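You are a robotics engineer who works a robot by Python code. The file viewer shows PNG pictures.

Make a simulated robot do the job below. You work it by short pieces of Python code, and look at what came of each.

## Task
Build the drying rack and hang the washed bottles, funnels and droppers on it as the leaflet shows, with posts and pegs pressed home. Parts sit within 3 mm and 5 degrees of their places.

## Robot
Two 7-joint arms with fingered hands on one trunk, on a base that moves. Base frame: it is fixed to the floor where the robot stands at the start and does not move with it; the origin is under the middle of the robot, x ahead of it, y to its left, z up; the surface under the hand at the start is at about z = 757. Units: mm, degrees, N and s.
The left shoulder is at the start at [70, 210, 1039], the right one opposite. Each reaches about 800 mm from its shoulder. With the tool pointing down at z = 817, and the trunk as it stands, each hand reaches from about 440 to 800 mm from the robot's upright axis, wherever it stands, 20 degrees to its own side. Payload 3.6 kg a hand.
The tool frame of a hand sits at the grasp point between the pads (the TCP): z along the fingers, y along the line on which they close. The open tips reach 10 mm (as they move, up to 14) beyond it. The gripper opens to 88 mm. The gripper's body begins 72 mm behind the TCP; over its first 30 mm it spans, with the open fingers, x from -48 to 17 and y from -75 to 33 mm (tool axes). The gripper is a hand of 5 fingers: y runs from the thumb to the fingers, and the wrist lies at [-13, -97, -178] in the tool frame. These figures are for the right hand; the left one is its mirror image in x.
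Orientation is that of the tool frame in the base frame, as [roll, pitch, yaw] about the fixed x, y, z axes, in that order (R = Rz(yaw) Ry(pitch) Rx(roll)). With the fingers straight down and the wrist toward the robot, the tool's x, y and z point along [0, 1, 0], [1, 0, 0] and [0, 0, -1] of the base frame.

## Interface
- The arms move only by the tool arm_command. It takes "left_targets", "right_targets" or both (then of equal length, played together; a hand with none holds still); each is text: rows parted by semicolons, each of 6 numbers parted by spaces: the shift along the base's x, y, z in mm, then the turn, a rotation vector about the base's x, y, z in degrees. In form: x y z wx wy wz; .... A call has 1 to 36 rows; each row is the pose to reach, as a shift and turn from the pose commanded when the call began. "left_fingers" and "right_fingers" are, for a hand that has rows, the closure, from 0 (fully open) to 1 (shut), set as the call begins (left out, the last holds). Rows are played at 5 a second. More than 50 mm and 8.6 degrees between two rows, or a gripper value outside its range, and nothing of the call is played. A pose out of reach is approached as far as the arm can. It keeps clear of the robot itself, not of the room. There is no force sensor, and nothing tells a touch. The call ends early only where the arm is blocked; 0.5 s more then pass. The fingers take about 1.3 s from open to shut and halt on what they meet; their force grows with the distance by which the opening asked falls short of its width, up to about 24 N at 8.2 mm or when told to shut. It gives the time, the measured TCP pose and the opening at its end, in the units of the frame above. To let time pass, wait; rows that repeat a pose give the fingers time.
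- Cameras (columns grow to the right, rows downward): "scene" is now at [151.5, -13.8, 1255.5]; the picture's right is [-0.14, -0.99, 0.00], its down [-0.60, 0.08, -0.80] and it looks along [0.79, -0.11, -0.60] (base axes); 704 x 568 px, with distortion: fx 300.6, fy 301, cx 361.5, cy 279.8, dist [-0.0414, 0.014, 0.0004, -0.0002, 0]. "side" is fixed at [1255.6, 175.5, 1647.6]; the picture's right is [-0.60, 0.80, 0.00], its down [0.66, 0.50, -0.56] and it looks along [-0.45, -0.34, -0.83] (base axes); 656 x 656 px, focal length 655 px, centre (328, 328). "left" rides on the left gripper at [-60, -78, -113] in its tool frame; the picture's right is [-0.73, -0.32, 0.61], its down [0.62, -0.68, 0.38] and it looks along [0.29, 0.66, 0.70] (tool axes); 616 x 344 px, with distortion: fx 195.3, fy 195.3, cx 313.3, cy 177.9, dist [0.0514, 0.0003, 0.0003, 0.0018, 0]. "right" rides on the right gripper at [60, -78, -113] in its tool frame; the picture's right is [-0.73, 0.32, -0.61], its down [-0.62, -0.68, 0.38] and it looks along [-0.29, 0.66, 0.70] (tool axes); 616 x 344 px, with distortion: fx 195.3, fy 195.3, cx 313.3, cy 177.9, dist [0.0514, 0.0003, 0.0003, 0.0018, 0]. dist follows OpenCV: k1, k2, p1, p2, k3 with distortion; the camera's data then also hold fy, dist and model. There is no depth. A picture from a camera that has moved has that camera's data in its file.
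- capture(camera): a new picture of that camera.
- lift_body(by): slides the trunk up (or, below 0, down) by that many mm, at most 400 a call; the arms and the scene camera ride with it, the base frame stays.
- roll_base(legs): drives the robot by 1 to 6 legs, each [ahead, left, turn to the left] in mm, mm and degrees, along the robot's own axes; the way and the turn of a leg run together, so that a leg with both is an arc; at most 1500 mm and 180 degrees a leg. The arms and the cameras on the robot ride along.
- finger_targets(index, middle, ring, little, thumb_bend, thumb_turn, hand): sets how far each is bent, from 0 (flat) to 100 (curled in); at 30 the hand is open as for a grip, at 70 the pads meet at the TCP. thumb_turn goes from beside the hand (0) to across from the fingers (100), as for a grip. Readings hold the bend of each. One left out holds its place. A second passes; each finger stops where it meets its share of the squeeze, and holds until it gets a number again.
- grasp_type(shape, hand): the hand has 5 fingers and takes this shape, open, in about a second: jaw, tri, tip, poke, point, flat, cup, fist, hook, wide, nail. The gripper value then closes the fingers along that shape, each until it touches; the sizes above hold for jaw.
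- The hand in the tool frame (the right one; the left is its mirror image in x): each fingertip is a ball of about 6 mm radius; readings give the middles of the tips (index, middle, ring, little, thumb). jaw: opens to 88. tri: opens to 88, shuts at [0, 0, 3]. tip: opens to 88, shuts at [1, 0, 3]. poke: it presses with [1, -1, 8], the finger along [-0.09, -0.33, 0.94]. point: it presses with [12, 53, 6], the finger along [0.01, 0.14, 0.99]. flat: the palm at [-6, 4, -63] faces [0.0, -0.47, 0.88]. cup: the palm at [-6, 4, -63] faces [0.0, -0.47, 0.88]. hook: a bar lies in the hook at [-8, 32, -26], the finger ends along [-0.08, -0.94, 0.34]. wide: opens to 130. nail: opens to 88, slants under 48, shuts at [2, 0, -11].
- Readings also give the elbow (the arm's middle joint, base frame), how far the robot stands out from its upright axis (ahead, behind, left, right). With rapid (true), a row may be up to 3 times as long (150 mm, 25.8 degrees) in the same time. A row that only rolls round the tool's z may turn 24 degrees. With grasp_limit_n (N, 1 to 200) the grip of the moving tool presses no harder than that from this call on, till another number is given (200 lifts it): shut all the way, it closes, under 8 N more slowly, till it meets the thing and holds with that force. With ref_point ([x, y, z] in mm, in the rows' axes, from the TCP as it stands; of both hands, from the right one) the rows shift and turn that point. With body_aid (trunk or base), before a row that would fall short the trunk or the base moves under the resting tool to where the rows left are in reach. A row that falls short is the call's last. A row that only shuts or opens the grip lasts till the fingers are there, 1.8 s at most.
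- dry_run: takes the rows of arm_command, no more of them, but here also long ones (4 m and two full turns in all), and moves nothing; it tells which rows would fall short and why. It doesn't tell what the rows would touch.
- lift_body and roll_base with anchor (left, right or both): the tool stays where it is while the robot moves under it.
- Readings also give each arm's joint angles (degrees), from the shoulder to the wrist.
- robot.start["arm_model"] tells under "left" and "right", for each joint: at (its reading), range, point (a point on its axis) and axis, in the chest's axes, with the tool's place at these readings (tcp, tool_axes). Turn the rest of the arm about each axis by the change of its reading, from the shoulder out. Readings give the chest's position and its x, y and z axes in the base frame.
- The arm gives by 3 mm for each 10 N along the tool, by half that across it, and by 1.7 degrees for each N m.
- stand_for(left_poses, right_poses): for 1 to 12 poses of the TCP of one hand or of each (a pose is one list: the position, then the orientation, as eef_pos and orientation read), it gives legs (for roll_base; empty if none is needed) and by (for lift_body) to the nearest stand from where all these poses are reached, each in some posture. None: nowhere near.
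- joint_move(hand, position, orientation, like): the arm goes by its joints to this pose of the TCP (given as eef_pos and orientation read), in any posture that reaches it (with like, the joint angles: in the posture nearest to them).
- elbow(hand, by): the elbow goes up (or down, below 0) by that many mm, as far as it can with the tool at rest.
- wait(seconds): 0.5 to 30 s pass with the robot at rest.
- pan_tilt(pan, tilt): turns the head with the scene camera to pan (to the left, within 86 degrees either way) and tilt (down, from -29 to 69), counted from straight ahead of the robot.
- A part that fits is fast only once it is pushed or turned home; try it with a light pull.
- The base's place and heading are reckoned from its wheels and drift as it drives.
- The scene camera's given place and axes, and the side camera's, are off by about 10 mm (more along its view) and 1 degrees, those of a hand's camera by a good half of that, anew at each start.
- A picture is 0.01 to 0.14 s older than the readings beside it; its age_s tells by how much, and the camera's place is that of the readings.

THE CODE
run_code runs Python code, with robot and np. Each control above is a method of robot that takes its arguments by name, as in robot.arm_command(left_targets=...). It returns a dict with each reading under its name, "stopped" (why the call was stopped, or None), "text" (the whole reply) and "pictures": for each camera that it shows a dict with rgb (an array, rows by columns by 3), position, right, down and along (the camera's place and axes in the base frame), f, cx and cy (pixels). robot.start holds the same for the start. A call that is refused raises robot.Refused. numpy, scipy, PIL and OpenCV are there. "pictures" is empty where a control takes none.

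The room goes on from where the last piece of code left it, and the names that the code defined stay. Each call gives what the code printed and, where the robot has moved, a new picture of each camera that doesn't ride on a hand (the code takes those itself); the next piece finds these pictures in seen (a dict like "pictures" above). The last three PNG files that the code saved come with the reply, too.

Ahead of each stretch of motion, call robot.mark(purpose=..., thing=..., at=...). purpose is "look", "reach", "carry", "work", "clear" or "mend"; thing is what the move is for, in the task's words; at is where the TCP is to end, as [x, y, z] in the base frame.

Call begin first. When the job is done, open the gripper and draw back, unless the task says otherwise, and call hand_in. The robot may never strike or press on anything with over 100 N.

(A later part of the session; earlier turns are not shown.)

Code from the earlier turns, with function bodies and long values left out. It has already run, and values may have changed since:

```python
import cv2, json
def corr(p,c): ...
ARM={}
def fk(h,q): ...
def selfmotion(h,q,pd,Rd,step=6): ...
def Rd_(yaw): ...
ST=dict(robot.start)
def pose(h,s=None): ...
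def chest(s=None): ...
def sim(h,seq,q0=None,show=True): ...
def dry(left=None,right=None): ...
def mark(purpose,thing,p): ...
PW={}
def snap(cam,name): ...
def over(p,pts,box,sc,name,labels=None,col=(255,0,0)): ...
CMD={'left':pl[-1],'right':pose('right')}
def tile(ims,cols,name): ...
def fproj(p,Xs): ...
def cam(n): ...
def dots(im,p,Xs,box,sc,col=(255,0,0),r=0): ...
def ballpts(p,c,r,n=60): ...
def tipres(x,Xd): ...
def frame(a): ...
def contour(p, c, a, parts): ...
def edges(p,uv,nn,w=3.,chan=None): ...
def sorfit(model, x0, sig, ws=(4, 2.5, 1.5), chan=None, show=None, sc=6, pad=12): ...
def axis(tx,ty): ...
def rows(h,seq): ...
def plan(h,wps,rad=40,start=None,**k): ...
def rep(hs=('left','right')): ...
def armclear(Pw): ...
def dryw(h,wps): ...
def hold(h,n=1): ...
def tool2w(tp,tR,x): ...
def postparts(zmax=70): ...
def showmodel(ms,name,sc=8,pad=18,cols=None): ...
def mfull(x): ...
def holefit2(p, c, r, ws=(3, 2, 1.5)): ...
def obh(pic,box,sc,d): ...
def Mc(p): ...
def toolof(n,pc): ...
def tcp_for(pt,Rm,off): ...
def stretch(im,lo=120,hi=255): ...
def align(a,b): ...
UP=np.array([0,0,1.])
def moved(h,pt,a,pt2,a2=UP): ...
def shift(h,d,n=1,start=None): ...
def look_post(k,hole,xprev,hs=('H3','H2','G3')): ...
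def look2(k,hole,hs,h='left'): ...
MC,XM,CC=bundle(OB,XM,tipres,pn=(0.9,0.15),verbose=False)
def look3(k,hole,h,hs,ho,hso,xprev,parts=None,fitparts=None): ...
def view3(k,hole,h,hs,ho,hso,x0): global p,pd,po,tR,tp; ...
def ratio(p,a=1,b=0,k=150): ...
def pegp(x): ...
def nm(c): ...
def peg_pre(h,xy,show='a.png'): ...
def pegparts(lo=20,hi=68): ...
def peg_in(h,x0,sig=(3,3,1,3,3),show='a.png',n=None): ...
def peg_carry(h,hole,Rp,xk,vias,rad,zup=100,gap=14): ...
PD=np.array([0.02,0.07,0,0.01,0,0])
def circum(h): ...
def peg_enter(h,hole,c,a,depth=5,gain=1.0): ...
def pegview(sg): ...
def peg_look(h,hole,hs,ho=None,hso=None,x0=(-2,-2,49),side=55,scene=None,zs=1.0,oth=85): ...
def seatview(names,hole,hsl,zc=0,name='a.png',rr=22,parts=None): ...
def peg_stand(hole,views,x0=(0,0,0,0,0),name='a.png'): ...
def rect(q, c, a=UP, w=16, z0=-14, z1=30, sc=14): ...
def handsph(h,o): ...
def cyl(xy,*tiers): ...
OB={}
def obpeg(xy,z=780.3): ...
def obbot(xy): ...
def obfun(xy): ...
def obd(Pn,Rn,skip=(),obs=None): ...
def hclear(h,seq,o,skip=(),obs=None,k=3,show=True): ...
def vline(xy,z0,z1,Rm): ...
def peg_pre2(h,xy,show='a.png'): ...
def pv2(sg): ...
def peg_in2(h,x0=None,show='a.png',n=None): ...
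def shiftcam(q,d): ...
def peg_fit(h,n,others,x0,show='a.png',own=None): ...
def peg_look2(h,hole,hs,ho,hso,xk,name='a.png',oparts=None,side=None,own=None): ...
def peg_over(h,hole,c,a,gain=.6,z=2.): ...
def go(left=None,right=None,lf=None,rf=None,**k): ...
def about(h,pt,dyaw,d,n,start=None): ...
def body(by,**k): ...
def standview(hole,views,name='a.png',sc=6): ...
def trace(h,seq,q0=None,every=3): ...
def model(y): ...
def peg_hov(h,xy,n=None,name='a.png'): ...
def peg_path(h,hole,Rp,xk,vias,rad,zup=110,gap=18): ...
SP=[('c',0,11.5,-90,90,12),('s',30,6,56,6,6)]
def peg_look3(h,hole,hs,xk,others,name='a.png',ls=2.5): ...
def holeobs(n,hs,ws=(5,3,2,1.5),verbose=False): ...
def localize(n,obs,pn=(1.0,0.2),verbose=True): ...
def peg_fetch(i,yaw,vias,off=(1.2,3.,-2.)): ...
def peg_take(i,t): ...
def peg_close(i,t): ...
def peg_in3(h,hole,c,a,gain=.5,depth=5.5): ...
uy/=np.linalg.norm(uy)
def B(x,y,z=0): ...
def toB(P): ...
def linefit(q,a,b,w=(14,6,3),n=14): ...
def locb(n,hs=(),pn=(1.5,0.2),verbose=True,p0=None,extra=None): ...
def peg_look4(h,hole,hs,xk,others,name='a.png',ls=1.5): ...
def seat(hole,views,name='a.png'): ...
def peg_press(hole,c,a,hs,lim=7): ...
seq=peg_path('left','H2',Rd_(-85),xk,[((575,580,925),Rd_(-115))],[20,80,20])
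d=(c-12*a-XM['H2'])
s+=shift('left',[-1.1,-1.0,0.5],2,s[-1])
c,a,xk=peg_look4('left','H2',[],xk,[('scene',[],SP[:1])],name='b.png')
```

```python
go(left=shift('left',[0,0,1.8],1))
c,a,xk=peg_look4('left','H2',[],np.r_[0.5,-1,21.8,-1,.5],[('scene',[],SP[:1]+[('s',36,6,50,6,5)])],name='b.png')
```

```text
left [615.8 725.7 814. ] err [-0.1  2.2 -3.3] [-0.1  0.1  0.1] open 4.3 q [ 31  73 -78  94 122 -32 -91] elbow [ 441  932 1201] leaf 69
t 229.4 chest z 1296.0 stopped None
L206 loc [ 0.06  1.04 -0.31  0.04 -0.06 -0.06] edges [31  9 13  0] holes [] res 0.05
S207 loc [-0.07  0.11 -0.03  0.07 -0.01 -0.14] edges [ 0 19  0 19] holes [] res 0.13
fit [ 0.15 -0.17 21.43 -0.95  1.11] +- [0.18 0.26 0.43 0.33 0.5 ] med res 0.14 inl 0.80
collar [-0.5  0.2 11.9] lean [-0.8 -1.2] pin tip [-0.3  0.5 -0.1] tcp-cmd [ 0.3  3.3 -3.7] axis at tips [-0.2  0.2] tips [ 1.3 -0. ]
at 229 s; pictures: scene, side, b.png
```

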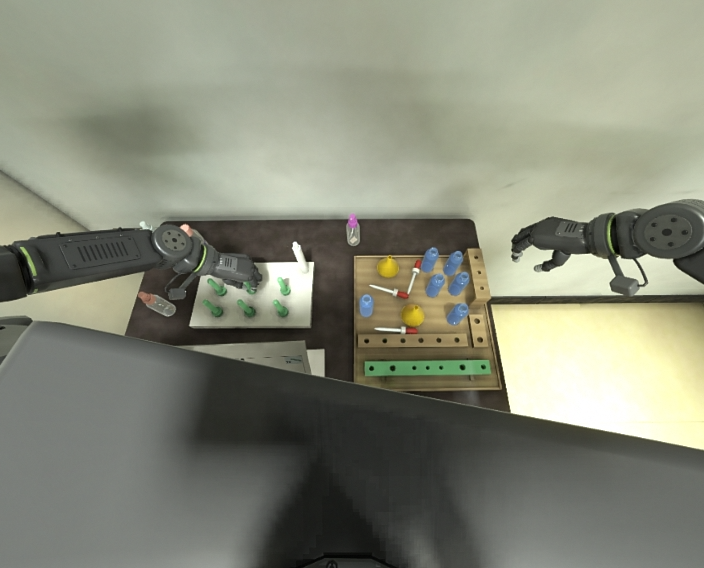

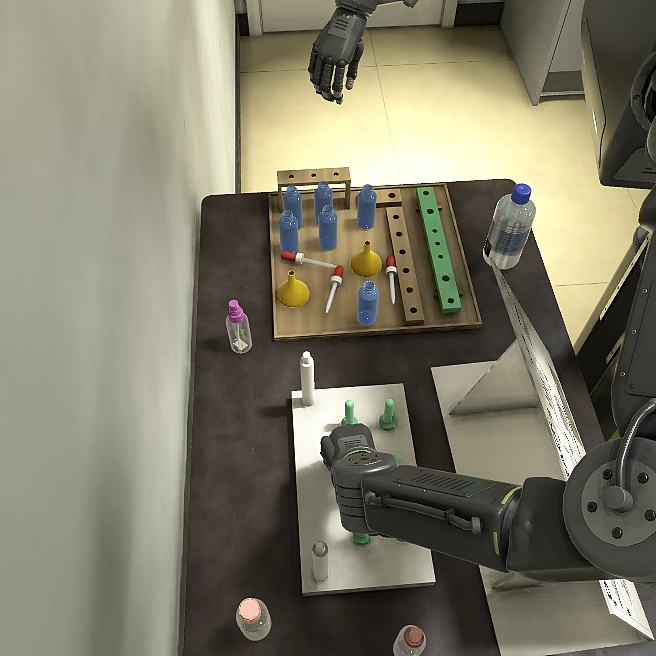

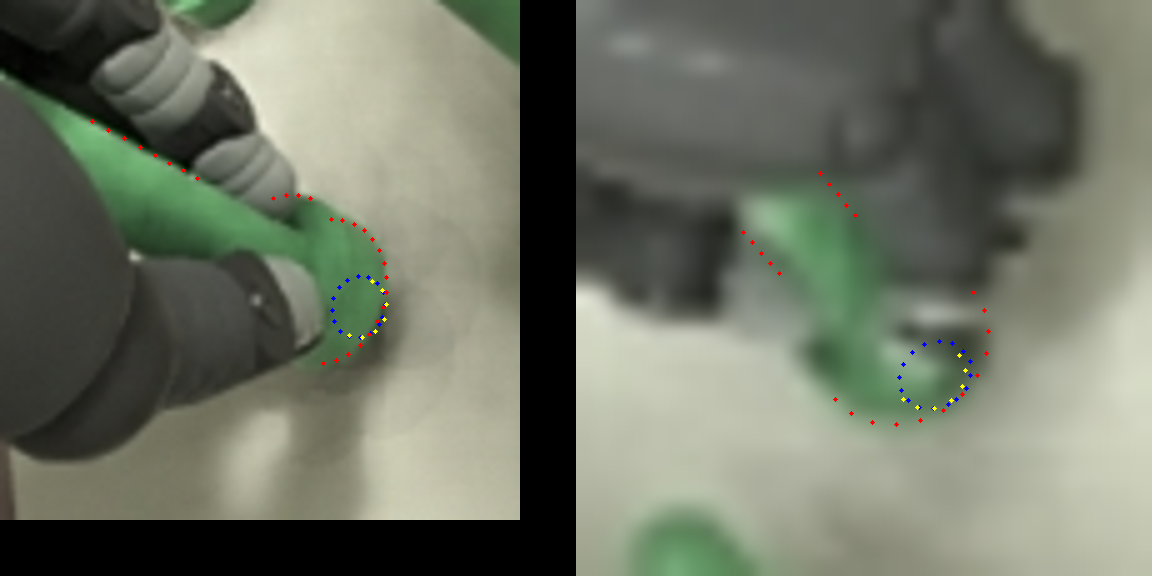

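```python
mark('work','peg',XM['H2']+[0,0,21])
s=shift('left',[0,-0.7,-1.2],1);s+=shift('left',[0,0,-6.5],4,s[-1]);go(left=s)
c,a,xk=peg_look4('left','H2',[],xk,[('scene',[],SP[:1])],name='b.png')
peg_press('H2',c,a,[],lim=8.3)
```

```text
left [616.1 723.6 808.3] err [ 0.3  0.9 -1.3] [-0.1 -0.   0.1] open 4.5 q [ 31  72 -78  92 122 -32 -91] elbow [ 440  928 1193] leaf 67
t 230.7 chest z 1296.0 stopped None
L208 loc [ 0.51  0.12 -0.99  0.01 -0.1  -0.04] edges [31  7 12  0] holes [] res 0.06
S209 loc [-0.09  0.12 -0.04  0.06  0.01 -0.05] edges [ 0 19  0 18] holes [] res 0.09
fit [ 2.   -0.42 20.95 -1.68  1.3 ] +- [0.19 0.27 0.49 0.71 1.19] med res 0.13 inl 0.90
collar [ 0.5 -1.5  7.2] lean [-1.5 -1.4] pin tip [ 0.8 -1.2 -4.8] tcp-cmd [-0.5  1.8 -1.2] axis at tips [ 1.5 -0. ] tips [ 1.3 -0. ]
Traceback (most recent call last):
  File "code157", line 4, in <module>
    peg_press('H2',c,a,[],lim=8.3)
    ~~~~~~~~~^^^^^^^^^^^^^^^^^^^^^
  File "code149", line 4, in peg_press
    d=c-XM[hole];assert d[2]<lim and np.linalg.norm(d[:2])<1.5,'not in'
                        ^^^^^^^^^^^^^^^^^^^^^^^^^^^^^^^^^^^^^^
AssertionError: not in
at 231 s; pictures: scene, side, b.png
```

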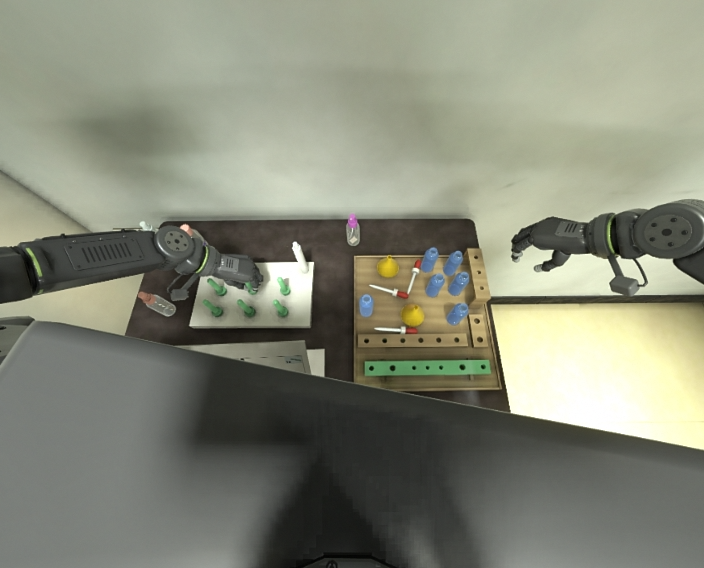

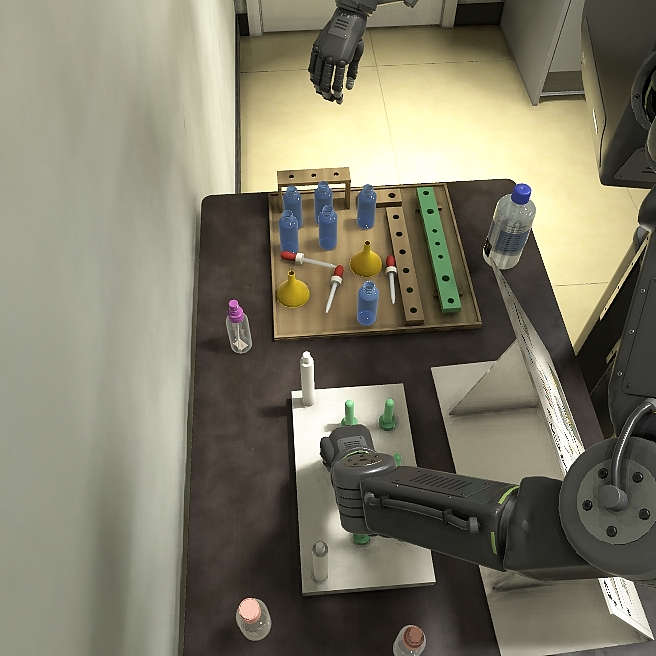

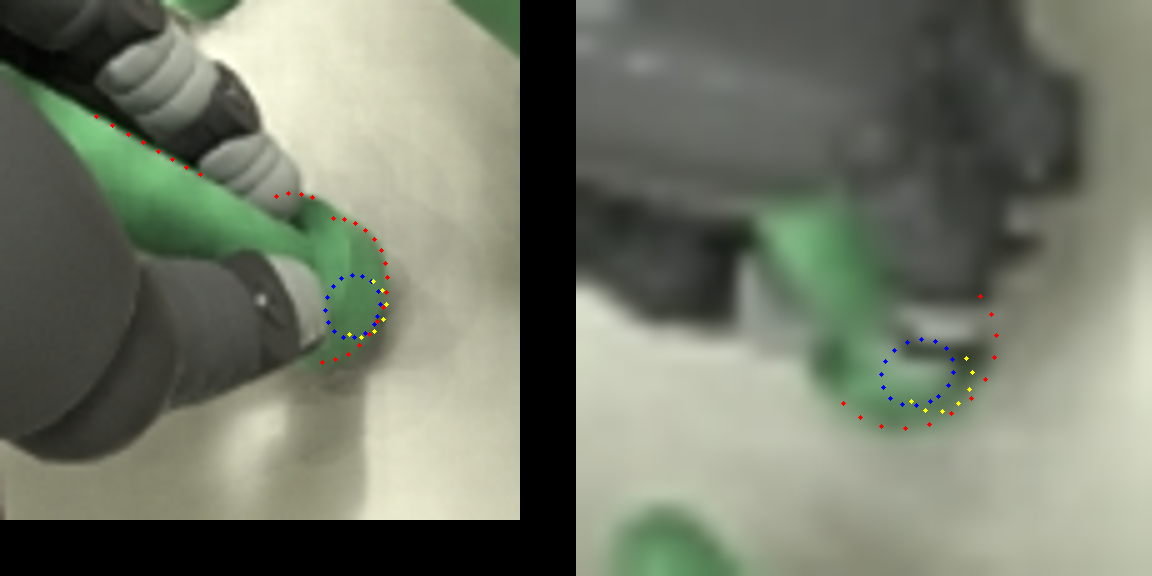

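```python
s=shift('left',[0.3,0.7,-7],3);s+=shift('left',[0,0,789-s[-1][0][2]],4,s[-1]);go(left=s)
seat('H2',[('left',[]),('scene',[])],name='b.png')
assert pose('left')[0][2]<800.5
go(left=shift('left',[0,0.3,24],5));print(ST['left_fingertips'])
seat('H2',[('left',[]),('scene',[])]);OB['H2']=obpeg(XM['H2'])
```

```text
left [616.1 723.7 798.3] err [-0.1  0.3  9.3] [ 0.1 -0.3  0.1] open 5.9 q [ 30  70 -78  89 123 -32 -93] elbow [ 444  925 1186] leaf 60
t 232.5 chest z 1297.0 stopped None
L210 loc [ 0.06  0.69 -0.5  -0.02 -0.06 -0.1 ] edges [30  7 12  0] holes [] res 0.05
elev 54.2 az 133 d 153
S211 loc [-0.03  0.14 -0.01 -0.01  0.04  0.08] edges [ 0 19  0 18] holes [] res 0.06
elev 60.4 az -136 d 798
left [616.7 725.9 808.1] err [ 0.5  2.2 -4.9] [-0.1  0.1  0.1] open 2.0 q [ 30  72 -77  92 122 -32 -91] elbow [ 441  925 1194] leaf 67
t 233.8 chest z 1297.0 stopped None
[[-5.5, 6.9, 4.2], [10.0, 5.7, 3.9], [22.3, 0.7, 0.6], [36.3, 2.4, -9.5], [0.0, -10.3, 2.9]]
L212 loc [ 0.72  0.9  -0.98  0.01 -0.11 -0.13] edges [31  9 12  0] holes [] res 0.04
elev 55.9 az 132 d 163
S213 loc [ 0.    0.14  0.01  0.08 -0.02 -0.23] edges [ 0 19  0 20] holes [] res 0.15
elev 60.7 az -136 d 794
at 234 s; pictures: scene, side, b.png, a.png
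```

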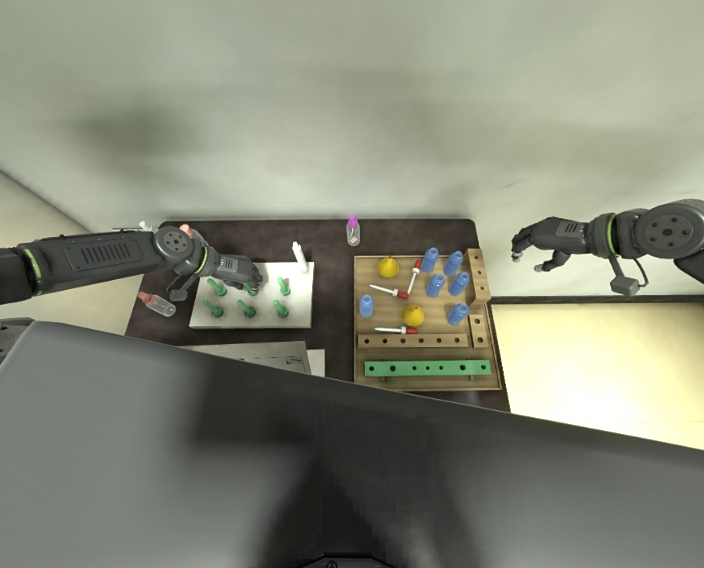

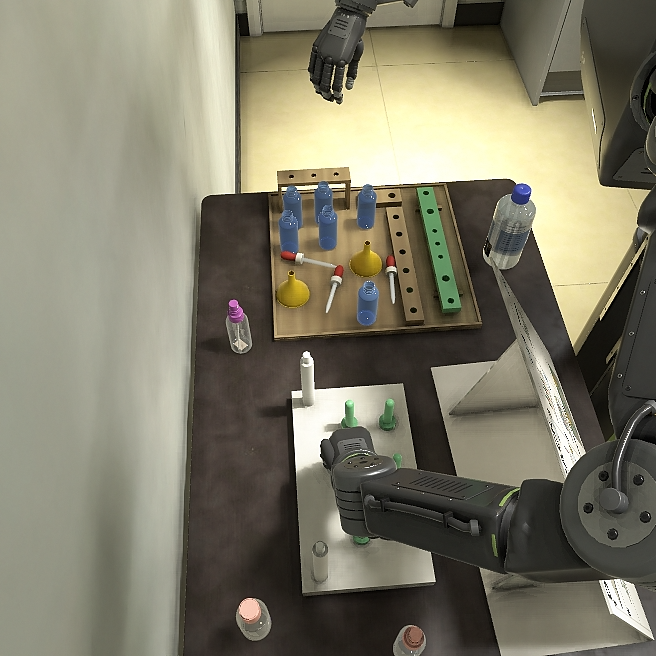

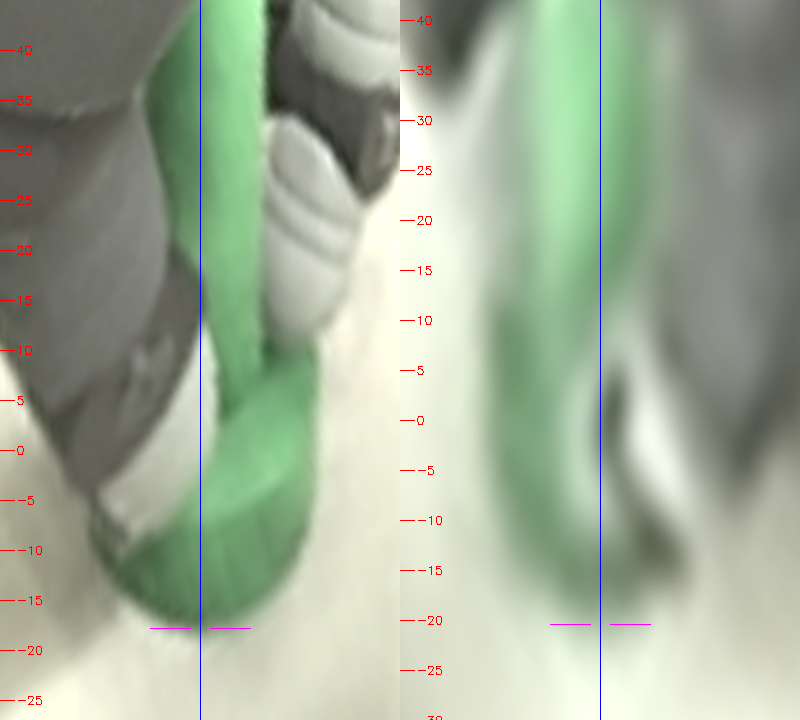

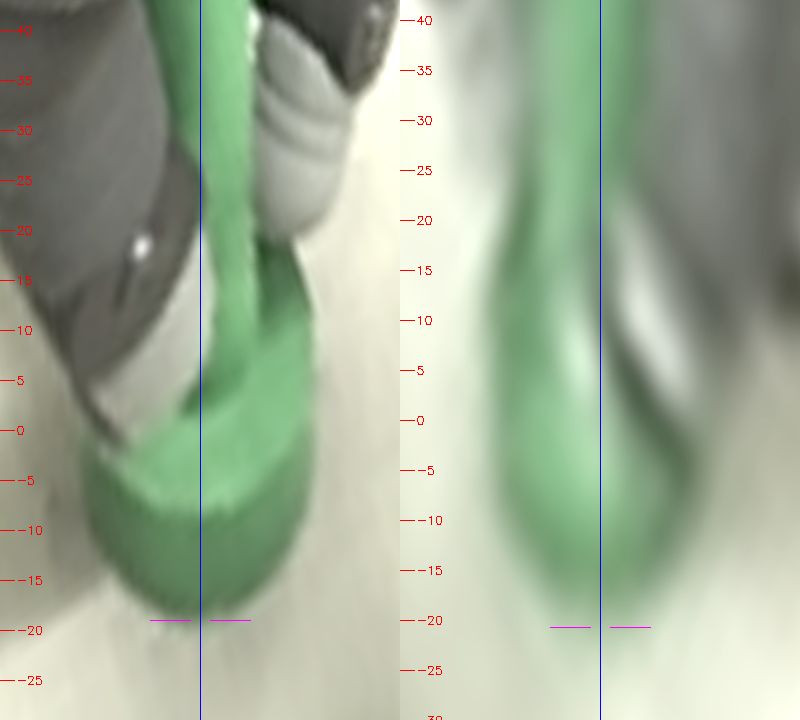

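```python
OB['holder']=sum([cyl((497-(y-235)/105,y),(15,765,779)) for y in np.arange(225,462,12)],[])
RC=(XM['r1']+XM['r7'])/2;ur=XM['r7']-XM['r1'];ryaw=np.degrees(np.arctan2(-ur[0],ur[1]));byaw=np.degrees(np.arctan2(-uy[0],uy[1]));print(RC,ryaw,byaw)
PC=(XM['P1']+XM['P2'])/2
p0,R0_=CMD['left'];Rk=Rd_(-180+ryaw);tk=tcp_for(np.r_[RC[:2],784],Rk,[3,0,0])
s1=plan('left',[(np.r_[p0[:2],905],R0_),((570,500,925),Rd_(-135)),(tk+[0,0,110],Rk),(tk,Rk)],rad=[22,90,25])
q1=trace('left',s1,every=4);hclear('left',s1,48,k=5);dry(left=s1)
print('--- keep yaw');Rp=Rd_(-180+byaw);tp_=np.r_[PC[:2],909]
s2=plan('left',[(tk+[0,0,150],Rk),((590,420,965),Rk),(tp_+[0,0,50],Rp),(tp_,Rp)],start=(tk,Rk),rad=[30,80,25]);trace('left',s2,q1,every=4);sim('left',s2,q1)
print('--- turn');Rp=Rd_(byaw)
s3=plan('left',[(tk+[0,0,150],Rk),((610,380,965),Rd_(-165)),((640,560,965),Rd_(-90)),(tp_+[0,0,50],Rp),(tp_,Rp)],start=(tk,Rk),rad=[30,80,80,25]);trace('left',s3,q1,every=3);sim('left',s3,q1)
dryw('left',[s1[8],s1[14],s1[-1],s2[5],s2[10],s2[15],s2[-1]])
dryw('left',[s1[8],s1[14],s1[-1]]+s3[2::3]+[s3[-1]])
```

```text
[433.7 310.3 786.9] 0.5798477056156234 0.4578067755463403
[616. 724. 822.] True [ 31.  73. -78.  94. 120. -33. -89.] [ 440.  932. 1202.] 74
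[606. 676. 909.] True [ 41.  78. -76. 111. 108. -43. -73.] [ 440.  941. 1234.] 119
[580. 552. 920.] True [ 49.  57. -78. 113.  96. -60. -70.] [ 512.  875. 1177.] 100
[521. 432. 914.] True [ 53.  31. -85. 107.  91. -71. -73.] [ 568.  755. 1133.] 100
[437. 317. 888.] True [ 53.   1. -94.  87.  90. -79. -84.] [ 559.  595. 1110.] 75
[434. 313. 784.] True [  44.   -5.  -98.   66.   87.  -73. -100.] [ 518.  571. 1077.] 22
left clear rail:7 holder:10 H2:14 H1:23 H3:29
DRY: every row is in reach
--- keep yaw
[434. 313. 792.] True [ 45.  -4. -98.  68.  87. -74. -99.] [ 522.  573. 1079.] 27
[439. 317. 926.] True [ 57.   1. -92.  92.  93. -81. -81.] [ 572.  594. 1129.] 97
[562. 408. 959.] True [ 74.  18. -99.  92. 111. -81. -99.] [ 619.  677. 1209.] 170
[626. 552. 962.] True [  85.   37. -113.   95.  119.  -81. -120.] [ 608.  778. 1265.] 199
[668. 706. 959.] True [ 100.   48. -136.   88.  125.  -81. -146.] [ 578.  835. 1313.] 218
[674. 727. 909.] True [  92.   47. -136.   80.  125.  -78. -152.] [ 584.  827. 1283.] 206
left n 20 fails [] clear arm/hand/water/wall [ 27. 129.  28.  26.] q [  92.   47. -136.   80.  125.  -78. -152.] elbow [ 584.  827. 1283.]
--- turn
[434. 313. 794.] True [ 45.  -4. -98.  68.  87. -74. -98.] [ 523.  574. 1080.] 28
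[434. 313. 896.] True [ 53.   0. -93.  87.  90. -80. -84.] [ 559.  590. 1113.] 77
[522. 347. 950.] True [ 64.  10. -90.  90. 101. -81. -85.] [ 600.  637. 1163.] 136
[612. 403. 965.] True [ 67.  23. -87.  87. 107. -79. -86.] [ 608.  704. 1186.] 154
[622. 455. 965.] True [ 65.  38. -85.  99. 104. -67. -71.] [ 587.  782. 1190.] 151
[631. 506. 965.] True [ 63.  52. -84. 109.  99. -56. -55.] [ 551.  847. 1202.] 141
[640. 556. 965.] True [ 60.  64. -85. 116.  91. -45. -37.] [ 510.  896. 1220.] 137
[648. 598. 964.] True [ 57.  73. -85. 122.  75. -37. -11.] [ 474.  925. 1236.] 143
[656. 637. 962.] True [ 53.  80. -83. 126.  52. -35.  22.] [ 446.  942. 1249.] 139
[664. 677. 961.] True [ 48.  83. -81. 129.  34. -40.  53.] [ 428.  950. 1258.] 125
[671. 717. 959.] True [ 46.  85. -80. 129.  25. -51.  76.] [ 422.  953. 1262.] 119
[674. 727. 909.] True [ 42.  80. -83. 123.  15. -51.  86.] [ 434.  945. 1239.] 93
left n 34 fails [] clear arm/hand/water/wall [ 28. 112.  28.  91.] q [ 42.  80. -83. 123.  15. -51.  86.] elbow [ 434.  945. 1239.]
left [673.6 727.2 909. ] every row is in reach
left [673.6 727.2 909. ] every row is in reach
at 234 s; pictures: scene, side
```

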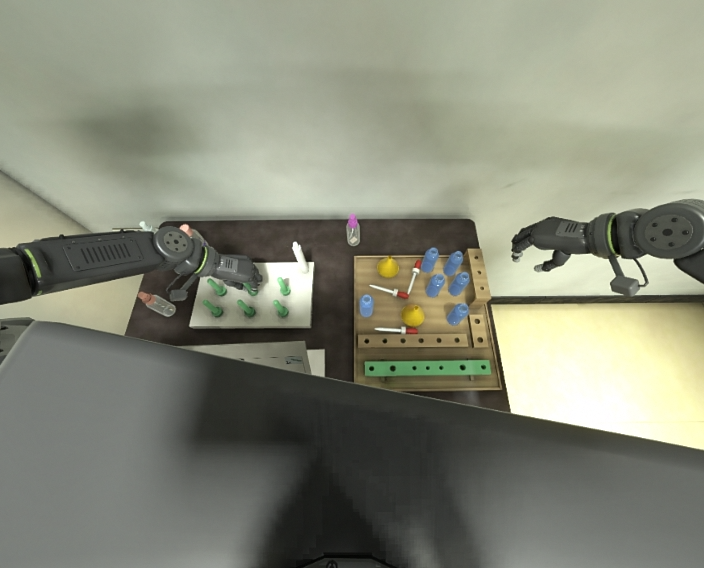

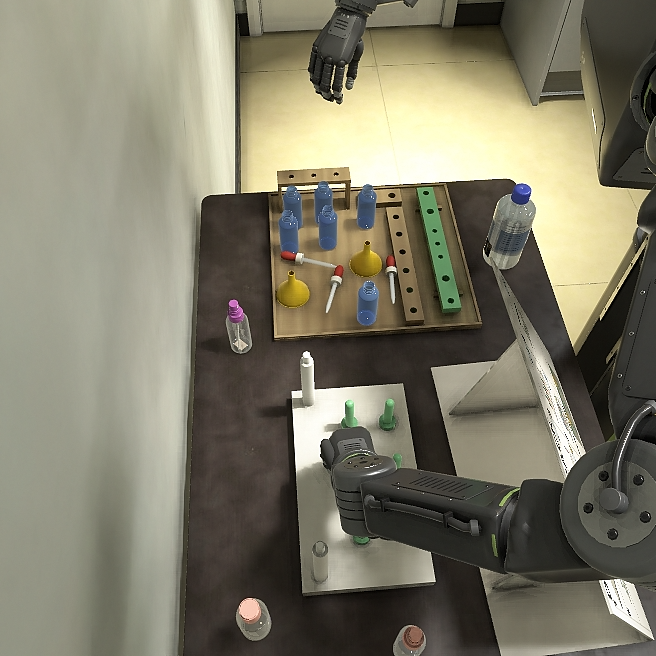

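```python
_ch=chest
for dz in(0,30,50,70):
    chest=lambda: (_ch()[0]+[0,0,dz],_ch()[1])
    st=(p0+[0,0,dz],R0_)
    s1=plan('left',[(np.r_[p0[:2],905],R0_),((570,500,925),Rd_(-135)),(tk+[0,0,110],Rk),(tk,Rk)],rad=[22,90,25],start=st)
    q=sim('left',s1);c,Rc=chest()
    qs=selfmotion('left',q,Rc.T@(tk-c),Rc.T@Rk,step=5)
    o=sorted([(round(x[2]),round(x[1]),round(x[5]),round(armclear(fk('left',x)[2]@Rc.T+c))) for x in qs if -125<x[2]<-70]);print(dz,o)
chest=_ch
```

```text
left n 21 fails [] clear arm/hand/water/wall [ 22.  97.  28. 153.] q [  44.   -5.  -98.   66.   87.  -73. -100.] elbow [ 518.  571. 1077.]
0 [(-110, -7, -65, 53), (-107, -6, -67, 45), (-104, -6, -69, 38), (-101, -5, -71, 30), (-98, -5, -73, 22), (-95, -5, -75, 14), (-92, -5, -77, 6), (-89, -5, -79, -3)]
left n 20 fails [19] clear arm/hand/water/wall [  4.  97.  28. 153.] q [  36.   -7.  -90.   57.   77.  -76. -106.] elbow [ 487.  565. 1085.]
30 [(-90, -7, -76, 4)]
left n 19 fails [17, 18] clear arm/hand/water/wall [  1.  97.  28. 153.] q [  32.   -7.  -83.   51.   70.  -79. -109.] elbow [ 469.  568. 1093.]
50 [(-83, -7, -79, 1)]
left n 19 fails [16, 17, 18] clear arm/hand/water/wall [ 16.  97.  28. 153.] q [  31.   -7.  -84.   46.   70.  -76. -111.] elbow [ 465.  569. 1110.]
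70 [(-84, -7, -76, 16)]
at 234 s; pictures: none, as the robot has not moved
```

```python
for dz in(-25,-50,-80):
    chest=lambda: (_ch()[0]+[0,0,dz],_ch()[1])
    s1=plan('left',[(np.r_[p0[:2],905],R0_),((570,500,925),Rd_(-135)),(tk+[0,0,110],Rk),(tk,Rk)],rad=[22,90,25])
    q=sim('left',s1);c,Rc=chest()
    qs=selfmotion('left',q,Rc.T@(tk-c),Rc.T@Rk,step=5)
    o=sorted([(round(x[2]),round(x[1]),round(x[5]),round(armclear(fk('left',x)[2]@Rc.T+c))) for x in qs if -125<x[2]<-70]);print(dz,o)
chest=_ch
print(ARM['left']['lo'])
n=nm('D');snap('side',n);q=corr(cam(n),PD)
# the leaflet's near top corner as modelled
over(q,np.array([[437,539,1023],[425,964,1023],[288,535,760]]),(400,200,656,656),2.5,'a.png')
```

```text
left n 21 fails [] clear arm/hand/water/wall [ 23.  97.  28. 153.] q [ 46.  -3. -97.  72.  87. -75. -96.] elbow [ 529.  578. 1058.]
-25 [(-114, -6, -62, 68), (-111, -6, -64, 61), (-108, -5, -66, 54), (-106, -4, -68, 47), (-103, -4, -71, 39), (-100, -3, -73, 31), (-97, -3, -75, 23), (-94, -3, -77, 15), (-91, -3, -79, 7)]
left n 21 fails [] clear arm/hand/water/wall [ 27.  97.  28. 153.] q [ 49.  -2. -98.  77.  89. -75. -92.] elbow [ 542.  582. 1045.]
-50 [(-116, -6, -60, 75), (-114, -5, -62, 69), (-111, -5, -64, 63), (-109, -4, -66, 56), (-106, -3, -68, 49), (-103, -3, -71, 43), (-100, -2, -73, 35), (-98, -2, -75, 27), (-95, -2, -77, 19), (-92, -2, -80, 11)]
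left n 21 fails [] clear arm/hand/water/wall [ 21.  97.  28. 153.] q [ 53.  -1. -98.  82.  92. -75. -88.] elbow [ 556.  585. 1031.]
-80 [(-118, -7, -57, 71), (-116, -6, -59, 66), (-114, -5, -62, 60), (-111, -4, -64, 54), (-109, -3, -66, 48), (-106, -2, -68, 42), (-103, -2, -71, 35), (-101, -1, -73, 28), (-98, -1, -75, 21), (-95, -1, -78, 13), (-93, -1, -80, 5)]
[ -66.   -7. -147.    2. -164.  -81. -172.]
at 234 s; pictures: a.png
```

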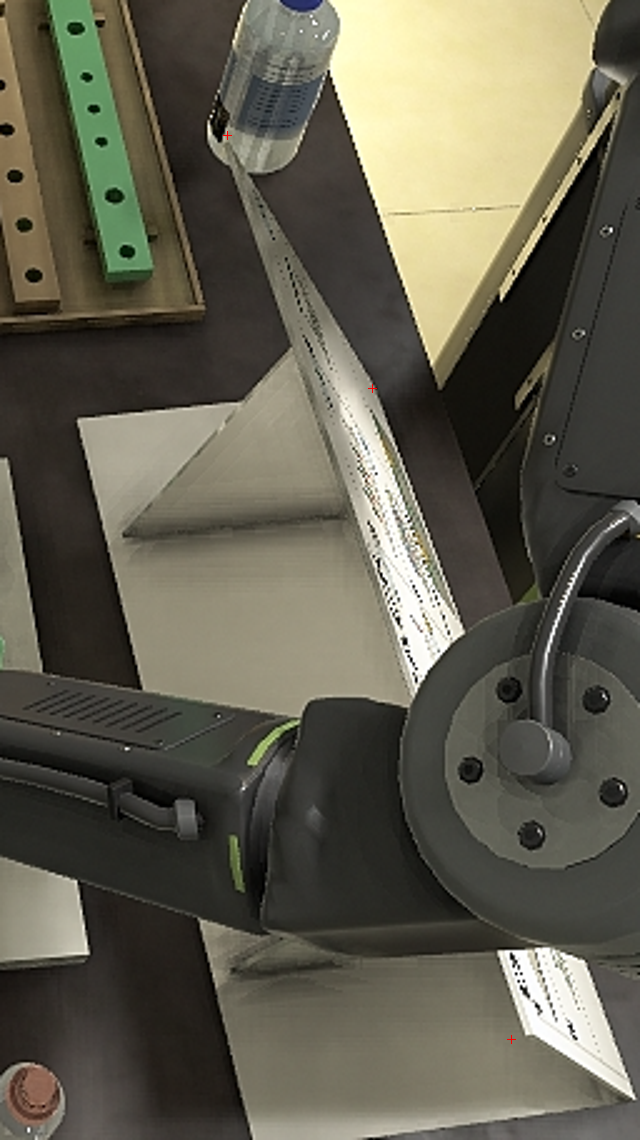

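```python
for via in[(590,520,945),(600,560,950),(610,590,955)]:
    s1=plan('left',[(np.r_[p0[:2],905],R0_),(via,Rk),(tk+[0,0,110],Rk),(tk,Rk)],rad=[22,60,25])
    print(via);q=trace('left',s1,every=5);sim('left',s1);hclear('left',s1,48,k=5);dry(left=s1)
```

```text
(590, 520, 945)
[616. 724. 823.] True [ 31.  73. -78.  95. 120. -33. -89.] [ 440.  932. 1203.] 74
[611. 682. 913.] True [ 42.  77. -75. 108. 110. -51. -82.] [ 448.  937. 1229.] 126
[601. 604. 928.] True [ 51.  59. -76. 106. 104. -74. -92.] [ 513.  880. 1188.] 110
[584. 518. 941.] True [  73.   37. -100.  101.  109.  -81. -107.] [ 598.  776. 1214.] 169
[463. 353. 904.] True [  65.    7. -103.   93.  102.  -71.  -88.] [ 597.  620. 1162.] 127
[434. 313. 784.] True [  51.   -7. -109.   66.   98.  -66. -100.] [ 537.  559. 1101.] 51
left n 26 fails [] clear arm/hand/water/wall [ 51.  97.  28. 106.] q [  51.   -7. -109.   66.   98.  -66. -100.] elbow [ 537.  559. 1101.]
left clear rail:7 holder:10 H2:14 H1:23 H3:29
DRY: every row is in reach
(600, 560, 950)
[616. 724. 823.] True [ 31.  73. -78.  95. 120. -33. -89.] [ 440.  932. 1203.] 74
[613. 690. 914.] True [ 42.  77. -75. 107. 112. -51. -84.] [ 445.  938. 1232.] 127
[607. 628. 931.] True [ 51.  62. -75. 105. 105. -76. -96.] [ 504.  891. 1195.] 113
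[595. 559. 946.] True [  76.   43. -104.  102.  111.  -81. -112.] [ 589.  805. 1232.] 179
[484. 388. 911.] True [  69.   13. -105.   98.  105.  -70.  -91.] [ 609.  652. 1181.] 139
[434. 313. 794.] True [  54.   -6. -111.   68.  101.  -64.  -99.] [ 545.  559. 1110.] 64
[434. 313. 784.] True [  52.   -7. -111.   65.  100.  -65. -101.] [ 540.  557. 1105.] 55
left n 27 fails [] clear arm/hand/water/wall [55. 87. 28. 98.] q [  52.   -7. -111.   65.  100.  -65. -101.] elbow [ 540.  557. 1105.]
left clear rail:7 holder:10 H2:14 H1:23 H3:29
DRY: every row is in reach
(610, 590, 955)
[616. 724. 822.] True [ 31.  74. -78.  95. 120. -33. -89.] [ 440.  932. 1203.] 74
[615. 697. 915.] True [ 42.  78. -74. 106. 113. -52. -85.] [ 444.  940. 1234.] 128
[613. 647. 934.] True [ 50.  64. -75. 103. 107. -77. -98.] [ 498.  898. 1201.] 116
[607. 592. 951.] True [  80.   47. -108.  102.  113.  -81. -116.] [ 581.  825. 1248.] 188
[502. 421. 918.] True [  73.   19. -108.  101.  108.  -69.  -94.] [ 616.  682. 1201.] 148
[434. 313. 816.] True [  58.   -6. -113.   73.  103.  -63.  -96.] [ 560.  560. 1128.] 86
[434. 313. 784.] True [  52.   -7. -111.   65.  100.  -65. -101.] [ 540.  557. 1104.] 55
left n 28 fails [] clear arm/hand/water/wall [55. 81. 28. 89.] q [  52.   -7. -111.   65.  100.  -65. -101.] elbow [ 540.  557. 1104.]
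left clear rail:7 holder:10 H2:14 H1:23 H3:29
DRY: every row is in reach
at 234 s; pictures: scene, side
```

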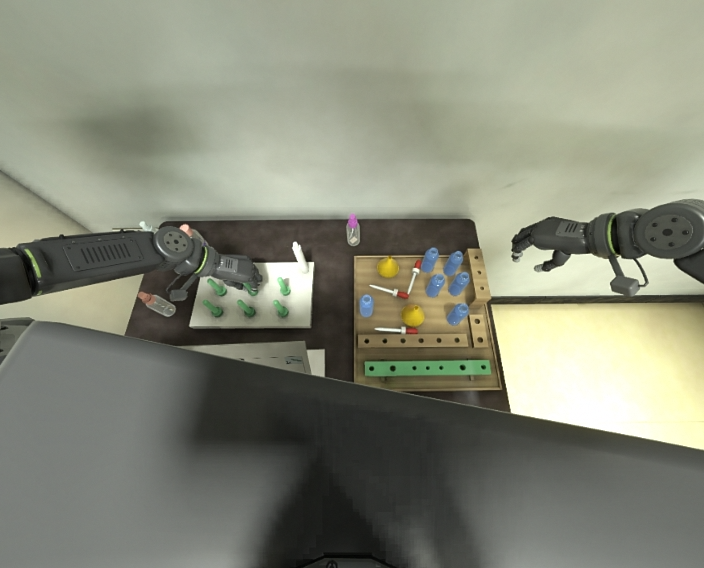

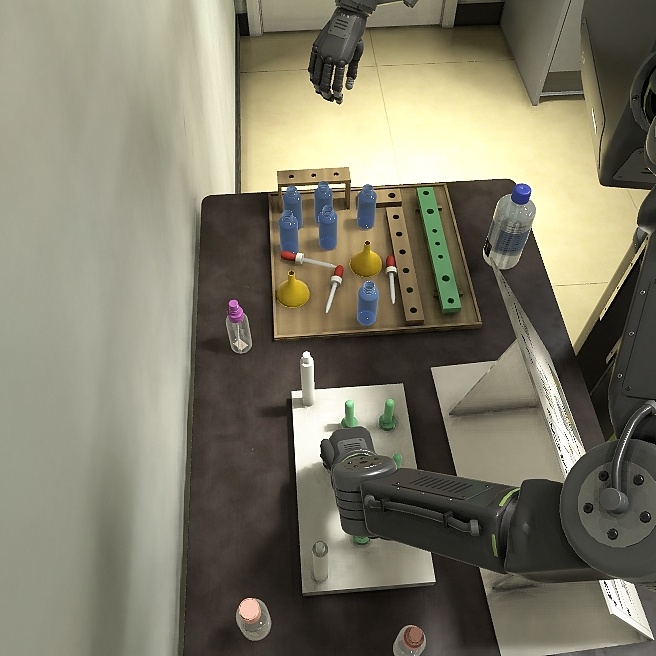

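```python
mark('clear','peg',CMD['left'][0]+[0,0,90])
go(left=hold('left',1),lf=0.66)
tk=tcp_for(np.r_[RC[:2],784],Rk,[3,0,0])-[0,1.5,-2]
s1=plan('left',[(np.r_[p0[:2],905],R0_),((595,540,948),Rk),(tk+[0,0,110],Rk),(tk+[0,0,60],Rk)],rad=[22,60,25])
mark('reach','rail',tk)
go(left=s1,lf=0.45)
sim('left',shift('left',[0,0,-60],4));dry(left=shift('left',[0,0,-62],4))
n=nm('L');snap('left',n);q=localize(n,holeobs(n,['r%d'%i for i in range(1,8)],verbose=True));tp,tR=toolof(n,q);print('rail centre in tool',tR.T@(RC-tp),'dir',tR.T@ur/250*57.3)
over(q,np.array([XM['r%d'%i] for i in range(1,8)]),(0,0,616,344),2,'a.png')
```

```text
left [616.4 725.3 810.8] err [ 0.2  1.5 -2.2] [-0.1  0.1  0.1] open 28.4 q [ 30  72 -77  92 122 -32 -91] elbow [ 440  931 1195] leaf 68
t 235.4 chest z 1297.0 stopped None
left [434.8 312.8 843.6] err [ 1.1  1.  -2.4] [ 0.1 -0.1 -0.2] open 46.7 q [  54   -2 -102   80   94  -72  -90] elbow [ 557  580 1114] leaf 75
t 241.7 chest z 1297.0 stopped None
left n 4 fails [] clear arm/hand/water/wall [ 40. 172.  28. 266.] q [  48.   -6. -104.   66.   93.  -69. -100.] elbow [ 531.  564. 1091.]
DRY: every row is in reach
L215 ['r1', 'r4', 'r5', 'r6', 'r7']
L215 loc [ 0.26 -0.66 -0.67 -0.    0.03  0.  ] res [0.07 0.02 0.1  0.1  0.04]
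rail centre in tool [ 3.3  1.2 57.3] dir [-57.3   0.1   0.1]
at 242 s; pictures: scene, side, a.png
```

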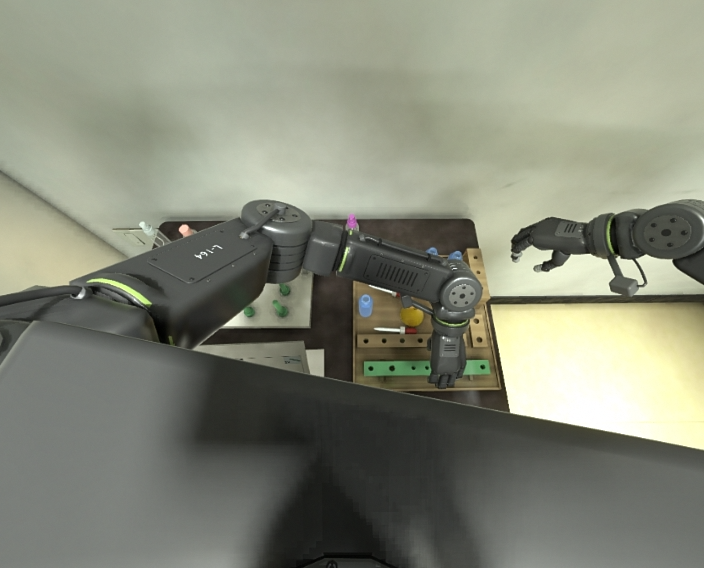

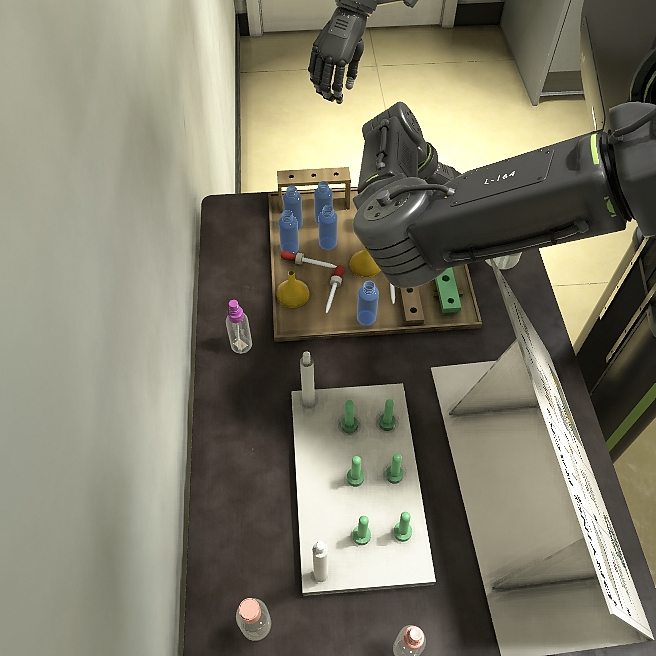

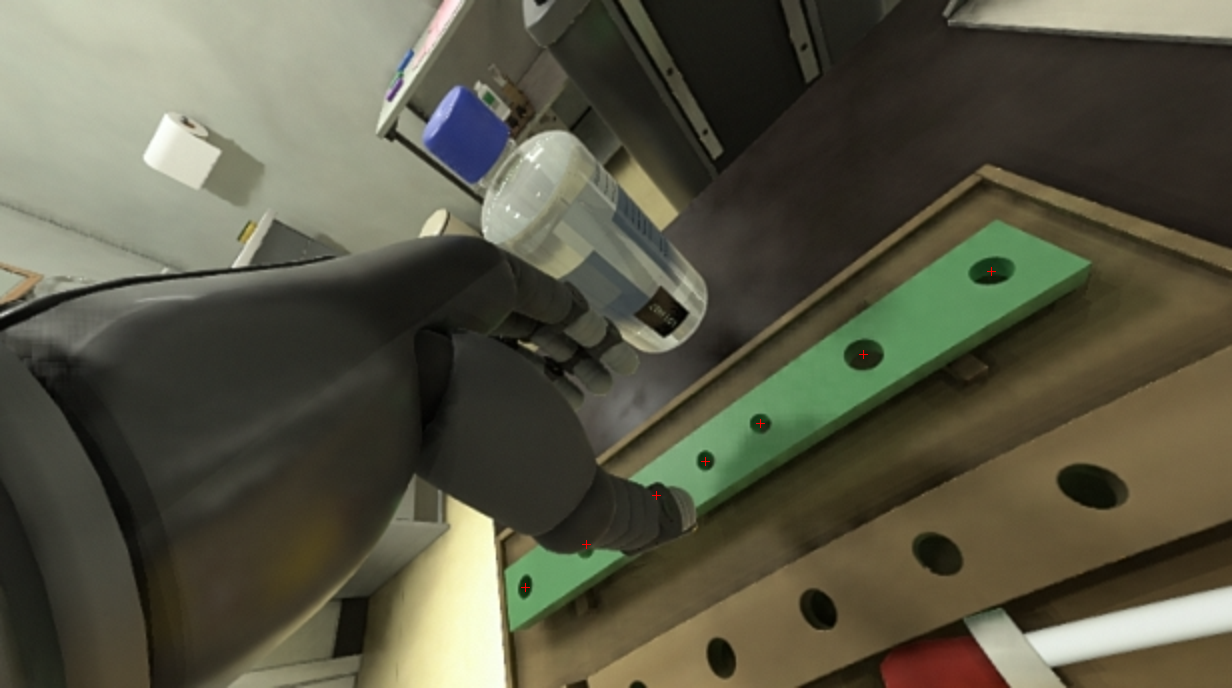

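```python
uyr=ur/np.linalg.norm(ur);uyr[2]=0;uxr=np.cross(uyr,UP)
def RP(x,y,z): return RC+np.multiply.outer(x,uxr)+np.multiply.outer(y,uyr)+np.multiply.outer(z,UP)
def planeimg(q,o,e1,e2,r1,r2,sc):
    u=np.arange(r1[0]*sc,r1[1]*sc)/sc;v=np.arange(r2[1]*sc,r2[0]*sc,-1)/sc;U,V=np.meshgrid(u,v)
    uv=fproj(q,(o+U[...,None]*e1+V[...,None]*e2).reshape(-1,3)).astype(np.float32)
    im=cv2.remap(q['rgb'],uv[:,0].reshape(U.shape),uv[:,1].reshape(U.shape),cv2.INTER_CUBIC).astype(float);im=(np.clip(im/np.percentile(im,99),0,1)**0.8*255).astype(np.uint8).copy()
    for zz in range(int(r2[0]/5)*5,r2[1],5): y=int((r2[1]-zz)*sc);cv2.line(im,(0,y),(im.shape[1] if zz==0 else 14,y),(255,0,0),1);cv2.putText(im,str(zz),(16,y+4),0,.4,(255,0,0),1)
    for xx in range(int(r1[0]/10)*10,r1[1],10): x=int((xx-r1[0])*sc);cv2.line(im,(x,0),(x,12),(255,0,0),1);cv2.putText(im,str(xx),(x-8,24),0,.4,(255,0,0),1)
    return im
tile([planeimg(q,RC,uyr,uxr,(10,160),(-25,25),10),planeimg(q,RP(15,0,0),uyr,UP,(10,160),(-35,10),10)],1,'a.png')
```

```text
at 242 s; pictures: a.png
```

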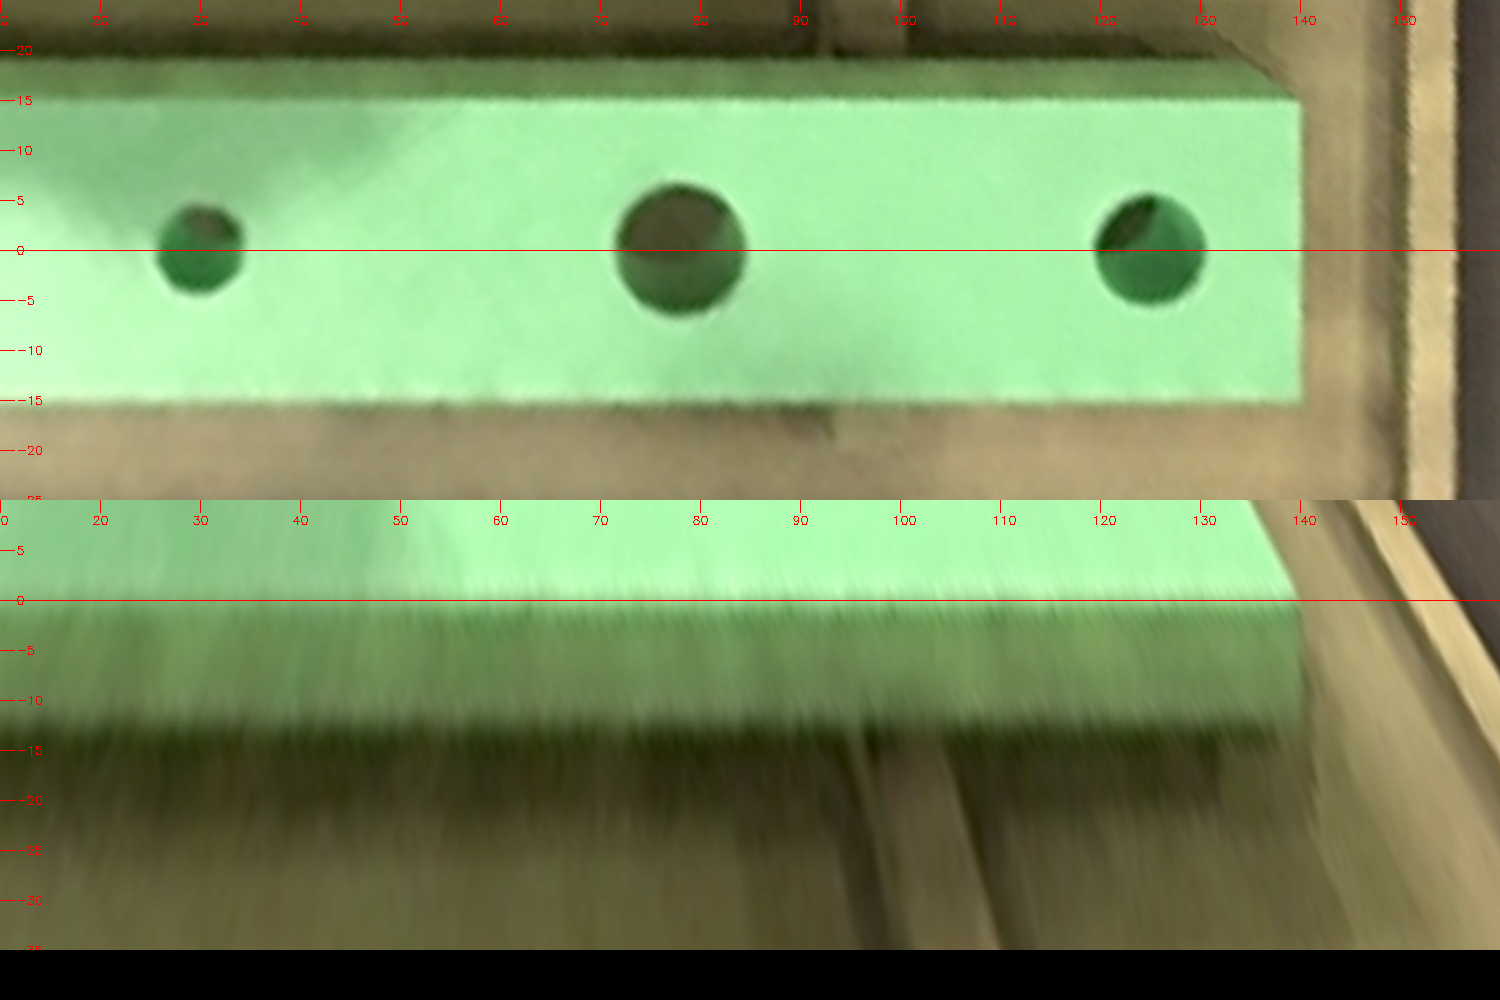

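```python
print(ST['left_fingertips']);print(PW['L196']['tips'] if 'L196' in PW else None, PW['L197']['tips'])
```

```text
[[-4.5, 30.3, 4.1], [8.9, 30.5, 3.1], [22.5, 29.8, 0.4], [35.8, 31.8, -10.7], [-0.2, -31.4, 3.2]]
[[ -5.9  20.7   3.4]
 [  9.7  21.6   3.4]
 [ 24.4  20.8   0.9]
 [ 36.2  23.2 -10.5]
 [  0.2 -20.9   3. ]] [[ -5.9  20.7   3.4]
 [  9.7  21.6   3.4]
 [ 24.4  20.8   0.9]
 [ 36.2  23.2 -10.5]
 [  0.2 -20.9   3. ]]
at 242 s; pictures: none, as the robot has not moved
```

```python
p0,R0_=CMD['left'];tk=p0+R0_@[0.3,1.0,60.3]
go(left=plan('left',[(tk+[0,0,45],R0_),(tk,R0_)],rad=8,vend=(12,12)))
RS=['r%d'%i for i in range(1,8)]
n=nm('L');snap('left',n);q=localize(n,holeobs(n,RS,verbose=True));tp,tR=toolof(n,q);print('rail centre in tool',tR.T@(RC-tp),'dir',tR.T@ur/250*57.3)
over(q,np.array([XM['r%d'%i] for i in range(1,8)]),(0,0,616,344),2,'a.png')
```

```text
left [433.6 311.4 782.7] err [ 0.9 -0.1 -3. ] [ 0.1 -0.1 -0.3] open 46.7 q [  46   -5 -101   66   89  -71 -100] elbow [ 524  569 1083] leaf 30
t 243.1 chest z 1297.0 stopped None
L216 ['r1', 'r4', 'r5', 'r6', 'r7']
L216 loc [ 1.76 -1.91 -0.69 -0.05 -0.05  0.07] res [0.04 0.04 0.11 0.09 0.03]
rail centre in tool [ 3.9 -0.5 -4.1] dir [-57.3   0.3   0.2]
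at 243 s; pictures: scene, side, a.png
```

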